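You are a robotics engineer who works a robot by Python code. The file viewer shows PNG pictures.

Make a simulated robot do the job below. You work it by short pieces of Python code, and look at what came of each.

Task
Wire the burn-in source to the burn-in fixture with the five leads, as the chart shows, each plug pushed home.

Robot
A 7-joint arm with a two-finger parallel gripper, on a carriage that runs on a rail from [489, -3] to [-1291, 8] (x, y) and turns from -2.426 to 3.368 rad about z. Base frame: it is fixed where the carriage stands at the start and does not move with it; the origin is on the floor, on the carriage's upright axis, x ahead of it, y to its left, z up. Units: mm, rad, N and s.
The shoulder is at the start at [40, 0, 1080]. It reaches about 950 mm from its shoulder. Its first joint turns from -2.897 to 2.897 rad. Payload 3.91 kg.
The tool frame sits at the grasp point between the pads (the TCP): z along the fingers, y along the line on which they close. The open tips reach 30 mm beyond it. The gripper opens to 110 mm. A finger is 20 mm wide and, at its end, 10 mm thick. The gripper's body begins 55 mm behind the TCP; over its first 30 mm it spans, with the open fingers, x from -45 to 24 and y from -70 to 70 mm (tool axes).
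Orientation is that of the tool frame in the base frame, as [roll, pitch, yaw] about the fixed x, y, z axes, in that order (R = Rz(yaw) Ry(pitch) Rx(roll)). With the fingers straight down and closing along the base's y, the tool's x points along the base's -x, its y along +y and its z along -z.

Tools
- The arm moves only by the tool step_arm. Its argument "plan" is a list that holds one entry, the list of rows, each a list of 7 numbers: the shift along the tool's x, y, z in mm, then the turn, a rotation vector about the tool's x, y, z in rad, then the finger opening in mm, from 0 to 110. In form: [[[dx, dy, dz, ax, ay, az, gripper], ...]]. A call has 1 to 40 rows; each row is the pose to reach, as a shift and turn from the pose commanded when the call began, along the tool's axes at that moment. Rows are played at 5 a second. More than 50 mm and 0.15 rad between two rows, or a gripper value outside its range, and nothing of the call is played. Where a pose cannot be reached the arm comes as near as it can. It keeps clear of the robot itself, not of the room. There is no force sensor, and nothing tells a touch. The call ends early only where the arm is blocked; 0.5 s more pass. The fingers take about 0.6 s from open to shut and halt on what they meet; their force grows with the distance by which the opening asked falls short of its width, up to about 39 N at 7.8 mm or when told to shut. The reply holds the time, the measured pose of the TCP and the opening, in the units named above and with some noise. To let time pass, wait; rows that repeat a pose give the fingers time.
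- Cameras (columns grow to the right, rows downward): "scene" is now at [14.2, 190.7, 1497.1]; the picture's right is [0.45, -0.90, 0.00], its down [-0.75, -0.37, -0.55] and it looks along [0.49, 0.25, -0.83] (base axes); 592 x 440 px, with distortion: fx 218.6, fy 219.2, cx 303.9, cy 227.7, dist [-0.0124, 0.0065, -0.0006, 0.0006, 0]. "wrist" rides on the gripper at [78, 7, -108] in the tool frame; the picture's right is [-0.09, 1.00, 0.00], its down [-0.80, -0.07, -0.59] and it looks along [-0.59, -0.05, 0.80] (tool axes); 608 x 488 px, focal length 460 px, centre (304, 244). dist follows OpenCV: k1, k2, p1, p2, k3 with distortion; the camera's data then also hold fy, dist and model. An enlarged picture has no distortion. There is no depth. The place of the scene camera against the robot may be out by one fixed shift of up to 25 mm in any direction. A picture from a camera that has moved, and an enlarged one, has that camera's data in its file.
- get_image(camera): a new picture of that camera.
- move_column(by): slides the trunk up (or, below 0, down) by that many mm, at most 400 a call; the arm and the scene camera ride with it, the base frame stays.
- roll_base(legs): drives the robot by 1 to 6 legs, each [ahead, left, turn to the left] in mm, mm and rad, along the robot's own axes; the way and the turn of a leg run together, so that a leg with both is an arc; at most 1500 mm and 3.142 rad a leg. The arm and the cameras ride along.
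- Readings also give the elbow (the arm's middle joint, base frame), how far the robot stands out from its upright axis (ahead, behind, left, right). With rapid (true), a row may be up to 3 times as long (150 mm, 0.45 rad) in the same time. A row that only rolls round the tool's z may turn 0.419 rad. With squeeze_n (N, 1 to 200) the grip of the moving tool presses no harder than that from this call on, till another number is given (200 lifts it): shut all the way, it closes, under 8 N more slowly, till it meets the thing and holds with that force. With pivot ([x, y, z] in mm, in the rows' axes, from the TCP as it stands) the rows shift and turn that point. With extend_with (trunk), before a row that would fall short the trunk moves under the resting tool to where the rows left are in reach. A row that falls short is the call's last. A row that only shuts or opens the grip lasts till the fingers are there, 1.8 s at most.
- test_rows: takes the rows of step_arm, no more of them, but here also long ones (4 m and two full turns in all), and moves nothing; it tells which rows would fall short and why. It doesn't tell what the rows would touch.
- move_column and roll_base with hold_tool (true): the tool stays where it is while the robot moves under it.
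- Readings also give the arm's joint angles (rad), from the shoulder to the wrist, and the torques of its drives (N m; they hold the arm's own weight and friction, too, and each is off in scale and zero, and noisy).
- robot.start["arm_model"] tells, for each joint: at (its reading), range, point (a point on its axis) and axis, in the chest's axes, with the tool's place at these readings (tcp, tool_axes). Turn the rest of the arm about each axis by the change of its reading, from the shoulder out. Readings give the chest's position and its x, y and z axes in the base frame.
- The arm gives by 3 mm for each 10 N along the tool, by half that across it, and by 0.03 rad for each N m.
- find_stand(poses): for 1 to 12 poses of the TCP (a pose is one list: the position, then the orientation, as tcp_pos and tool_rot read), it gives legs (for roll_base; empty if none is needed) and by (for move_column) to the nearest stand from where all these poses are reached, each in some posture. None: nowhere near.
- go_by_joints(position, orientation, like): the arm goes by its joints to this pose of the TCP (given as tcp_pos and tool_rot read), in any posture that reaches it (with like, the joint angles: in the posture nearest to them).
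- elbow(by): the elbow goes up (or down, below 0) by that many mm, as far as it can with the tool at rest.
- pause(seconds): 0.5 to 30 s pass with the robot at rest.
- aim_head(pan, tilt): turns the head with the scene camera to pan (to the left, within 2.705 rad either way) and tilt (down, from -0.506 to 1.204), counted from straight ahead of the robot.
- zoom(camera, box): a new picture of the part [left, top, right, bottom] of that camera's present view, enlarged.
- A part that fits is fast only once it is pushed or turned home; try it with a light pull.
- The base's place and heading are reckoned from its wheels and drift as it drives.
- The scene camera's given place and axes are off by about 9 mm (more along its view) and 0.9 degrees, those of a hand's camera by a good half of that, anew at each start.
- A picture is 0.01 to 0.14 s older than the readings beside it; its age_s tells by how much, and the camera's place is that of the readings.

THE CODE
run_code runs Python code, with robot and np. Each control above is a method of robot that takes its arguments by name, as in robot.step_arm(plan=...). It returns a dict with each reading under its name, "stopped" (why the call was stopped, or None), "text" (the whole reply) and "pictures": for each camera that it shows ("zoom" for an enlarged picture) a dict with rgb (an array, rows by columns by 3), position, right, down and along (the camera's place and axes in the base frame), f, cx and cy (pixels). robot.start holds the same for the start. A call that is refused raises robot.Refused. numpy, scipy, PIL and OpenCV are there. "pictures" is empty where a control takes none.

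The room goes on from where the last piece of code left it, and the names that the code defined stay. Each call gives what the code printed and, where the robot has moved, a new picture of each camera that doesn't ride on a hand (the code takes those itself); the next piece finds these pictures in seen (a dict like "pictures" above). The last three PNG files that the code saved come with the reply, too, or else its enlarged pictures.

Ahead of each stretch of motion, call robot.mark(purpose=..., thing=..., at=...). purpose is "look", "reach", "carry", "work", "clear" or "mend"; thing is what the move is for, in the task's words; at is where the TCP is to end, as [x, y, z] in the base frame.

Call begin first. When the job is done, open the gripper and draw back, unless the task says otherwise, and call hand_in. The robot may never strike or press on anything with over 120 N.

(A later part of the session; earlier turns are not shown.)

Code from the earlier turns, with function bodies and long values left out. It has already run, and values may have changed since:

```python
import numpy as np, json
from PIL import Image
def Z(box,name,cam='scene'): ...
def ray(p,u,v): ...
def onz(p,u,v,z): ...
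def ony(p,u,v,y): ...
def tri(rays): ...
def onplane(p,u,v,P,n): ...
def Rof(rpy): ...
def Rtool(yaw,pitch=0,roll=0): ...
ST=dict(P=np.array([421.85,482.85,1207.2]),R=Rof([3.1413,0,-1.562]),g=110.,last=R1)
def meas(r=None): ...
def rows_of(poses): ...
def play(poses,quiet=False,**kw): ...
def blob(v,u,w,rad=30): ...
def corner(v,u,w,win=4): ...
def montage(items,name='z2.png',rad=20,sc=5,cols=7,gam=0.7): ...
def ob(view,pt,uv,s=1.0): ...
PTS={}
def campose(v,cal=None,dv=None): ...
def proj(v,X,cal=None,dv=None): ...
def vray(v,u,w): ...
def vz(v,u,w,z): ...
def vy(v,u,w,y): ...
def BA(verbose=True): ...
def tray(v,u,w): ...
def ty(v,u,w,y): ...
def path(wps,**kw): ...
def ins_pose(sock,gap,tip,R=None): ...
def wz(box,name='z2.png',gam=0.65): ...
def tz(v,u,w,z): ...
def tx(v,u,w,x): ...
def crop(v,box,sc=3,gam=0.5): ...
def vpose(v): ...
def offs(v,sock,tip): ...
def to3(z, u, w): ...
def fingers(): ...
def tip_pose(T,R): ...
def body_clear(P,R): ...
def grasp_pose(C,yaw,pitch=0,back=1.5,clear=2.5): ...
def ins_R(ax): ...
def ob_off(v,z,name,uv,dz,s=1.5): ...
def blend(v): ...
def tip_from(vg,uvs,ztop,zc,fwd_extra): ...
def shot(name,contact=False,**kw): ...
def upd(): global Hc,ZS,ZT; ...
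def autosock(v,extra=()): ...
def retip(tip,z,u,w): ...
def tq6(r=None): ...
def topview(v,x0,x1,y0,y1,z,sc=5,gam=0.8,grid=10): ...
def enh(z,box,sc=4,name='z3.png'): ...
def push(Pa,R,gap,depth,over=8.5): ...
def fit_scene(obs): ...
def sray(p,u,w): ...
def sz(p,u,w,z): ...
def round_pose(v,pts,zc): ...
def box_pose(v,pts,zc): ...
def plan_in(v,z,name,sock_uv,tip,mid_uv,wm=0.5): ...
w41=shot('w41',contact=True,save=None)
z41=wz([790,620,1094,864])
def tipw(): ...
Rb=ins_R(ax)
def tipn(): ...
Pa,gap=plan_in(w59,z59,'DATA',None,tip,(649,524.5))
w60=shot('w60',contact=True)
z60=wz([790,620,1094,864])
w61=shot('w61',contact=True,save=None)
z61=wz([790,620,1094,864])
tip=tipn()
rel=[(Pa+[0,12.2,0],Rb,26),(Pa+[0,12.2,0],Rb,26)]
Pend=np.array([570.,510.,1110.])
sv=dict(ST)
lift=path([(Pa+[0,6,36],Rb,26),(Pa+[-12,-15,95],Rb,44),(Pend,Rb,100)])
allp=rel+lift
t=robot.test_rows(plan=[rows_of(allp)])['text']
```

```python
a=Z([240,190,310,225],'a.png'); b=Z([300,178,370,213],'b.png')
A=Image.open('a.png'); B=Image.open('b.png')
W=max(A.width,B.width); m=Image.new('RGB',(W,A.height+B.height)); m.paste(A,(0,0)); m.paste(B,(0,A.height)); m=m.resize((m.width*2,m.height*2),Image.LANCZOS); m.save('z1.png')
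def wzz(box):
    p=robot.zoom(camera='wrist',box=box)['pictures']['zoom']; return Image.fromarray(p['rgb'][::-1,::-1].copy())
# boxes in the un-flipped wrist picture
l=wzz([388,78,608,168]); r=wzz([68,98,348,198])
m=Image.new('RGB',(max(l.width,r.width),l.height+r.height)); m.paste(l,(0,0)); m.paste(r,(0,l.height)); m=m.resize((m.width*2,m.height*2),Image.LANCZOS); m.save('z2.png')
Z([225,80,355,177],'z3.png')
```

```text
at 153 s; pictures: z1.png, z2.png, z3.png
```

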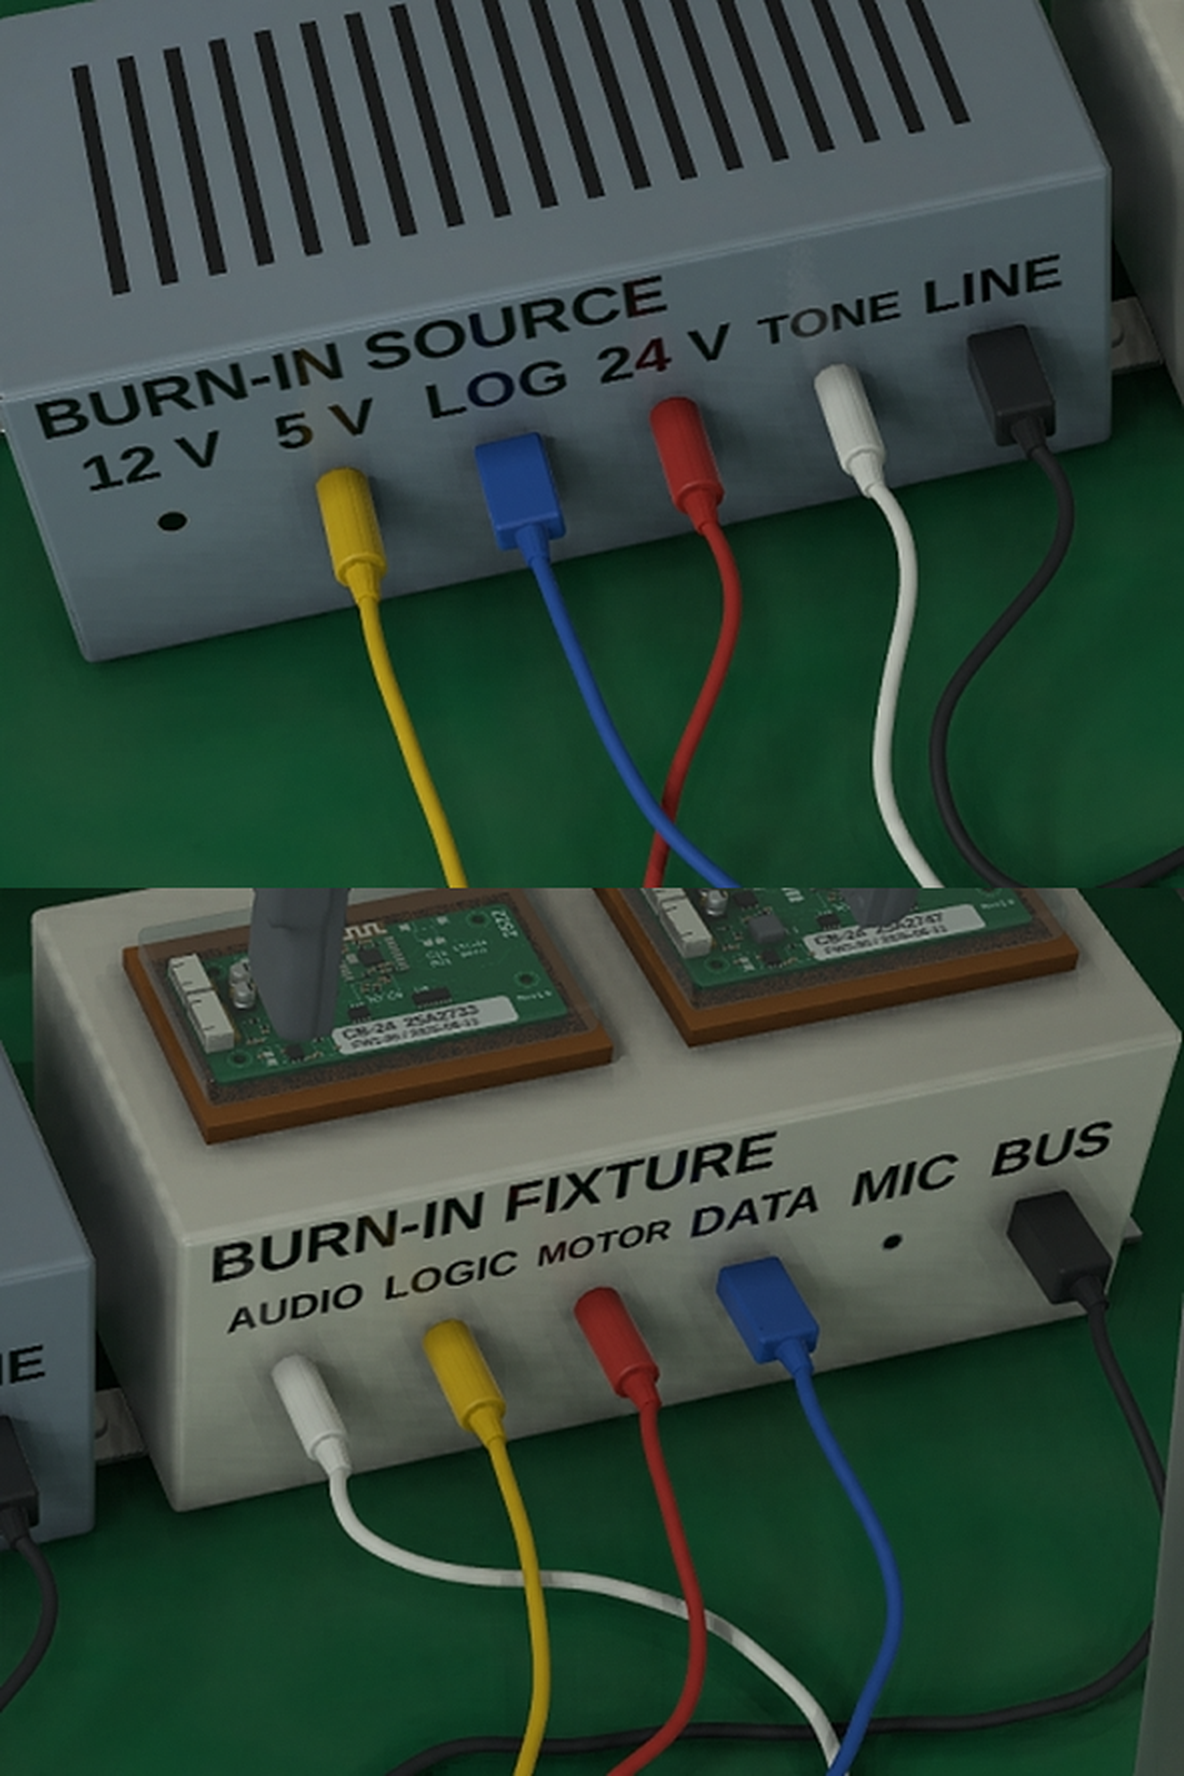

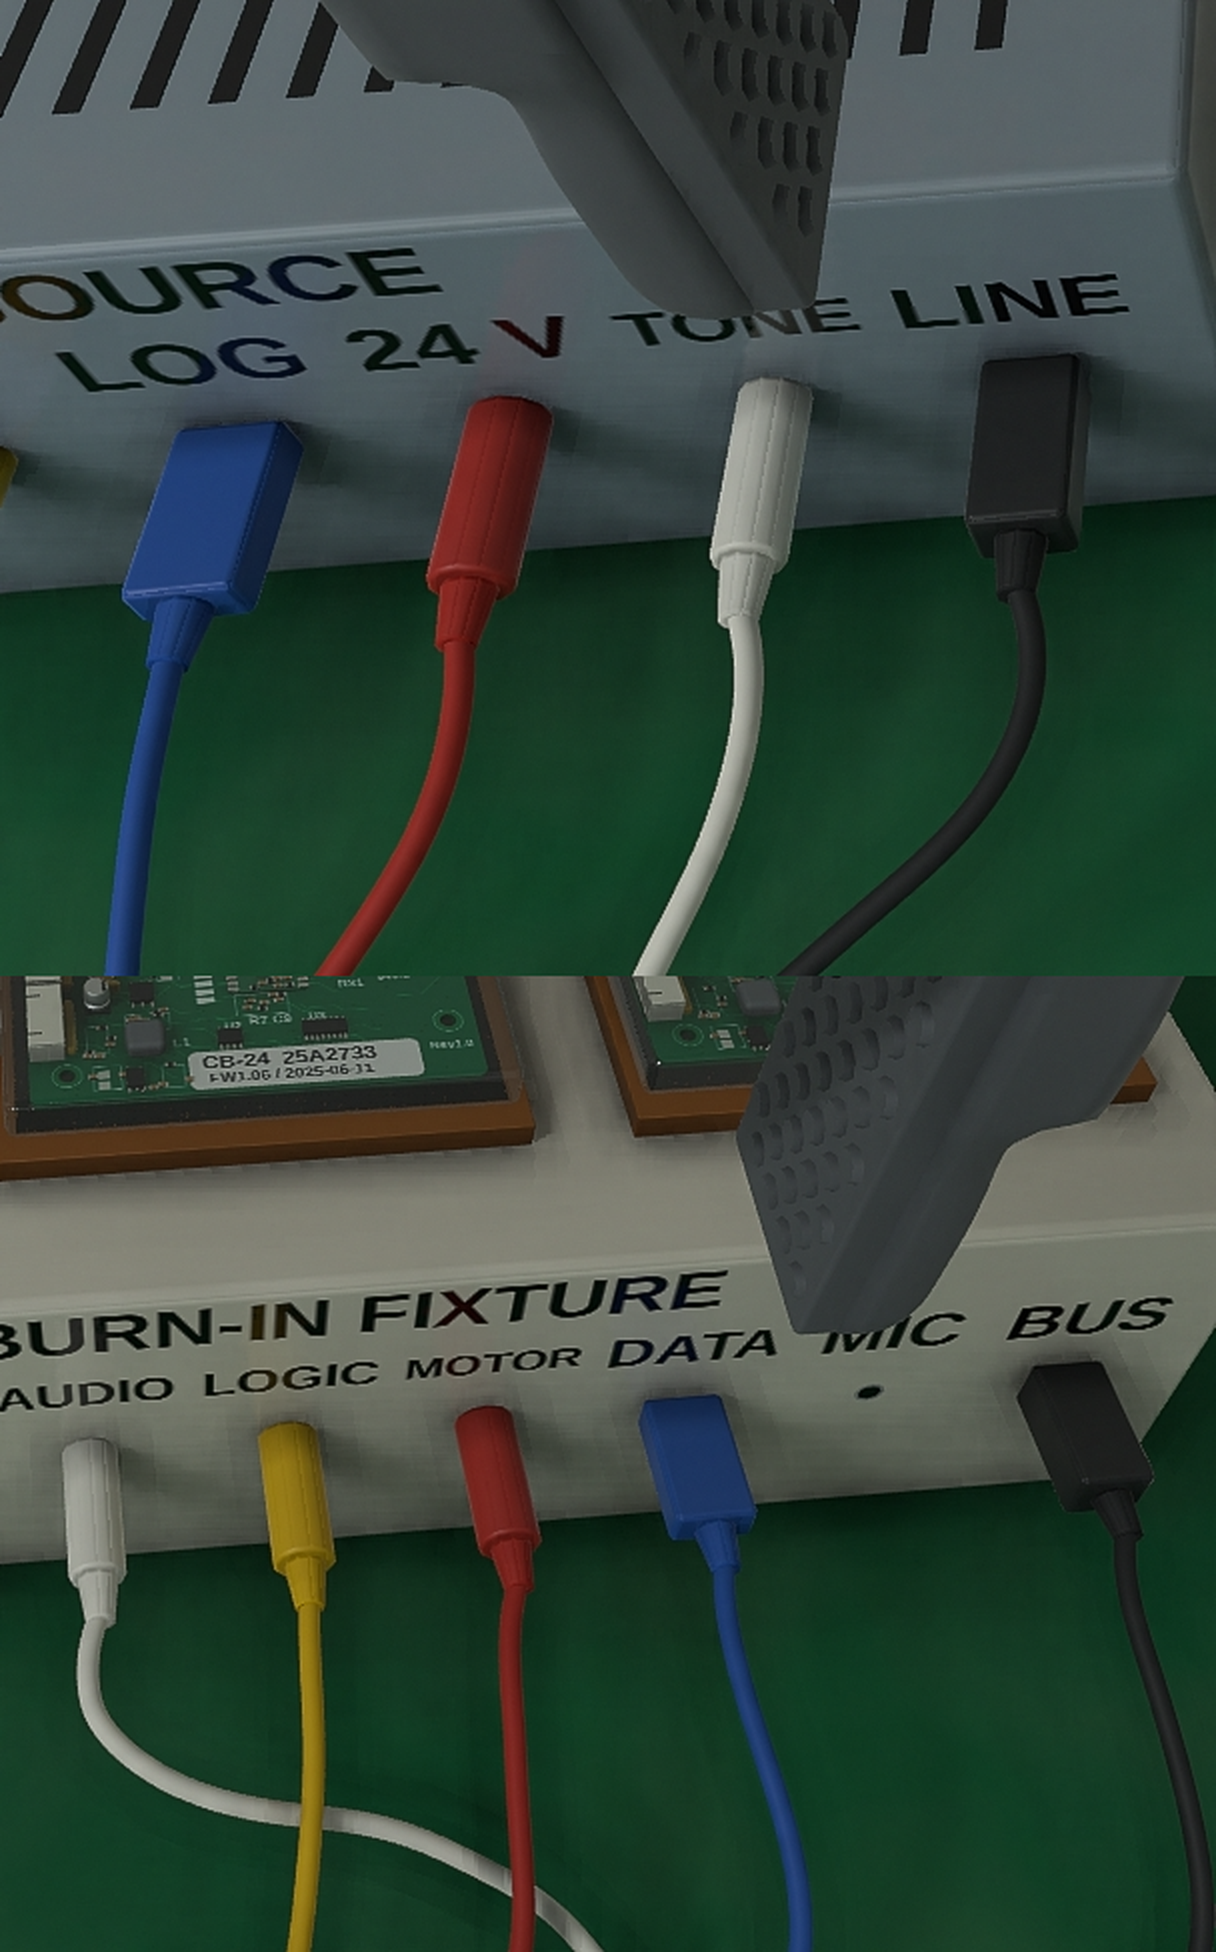

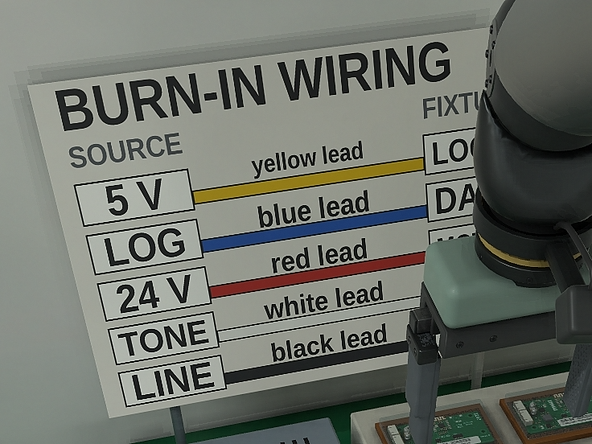

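Request:
hand_in()

```text
Handed in.
```

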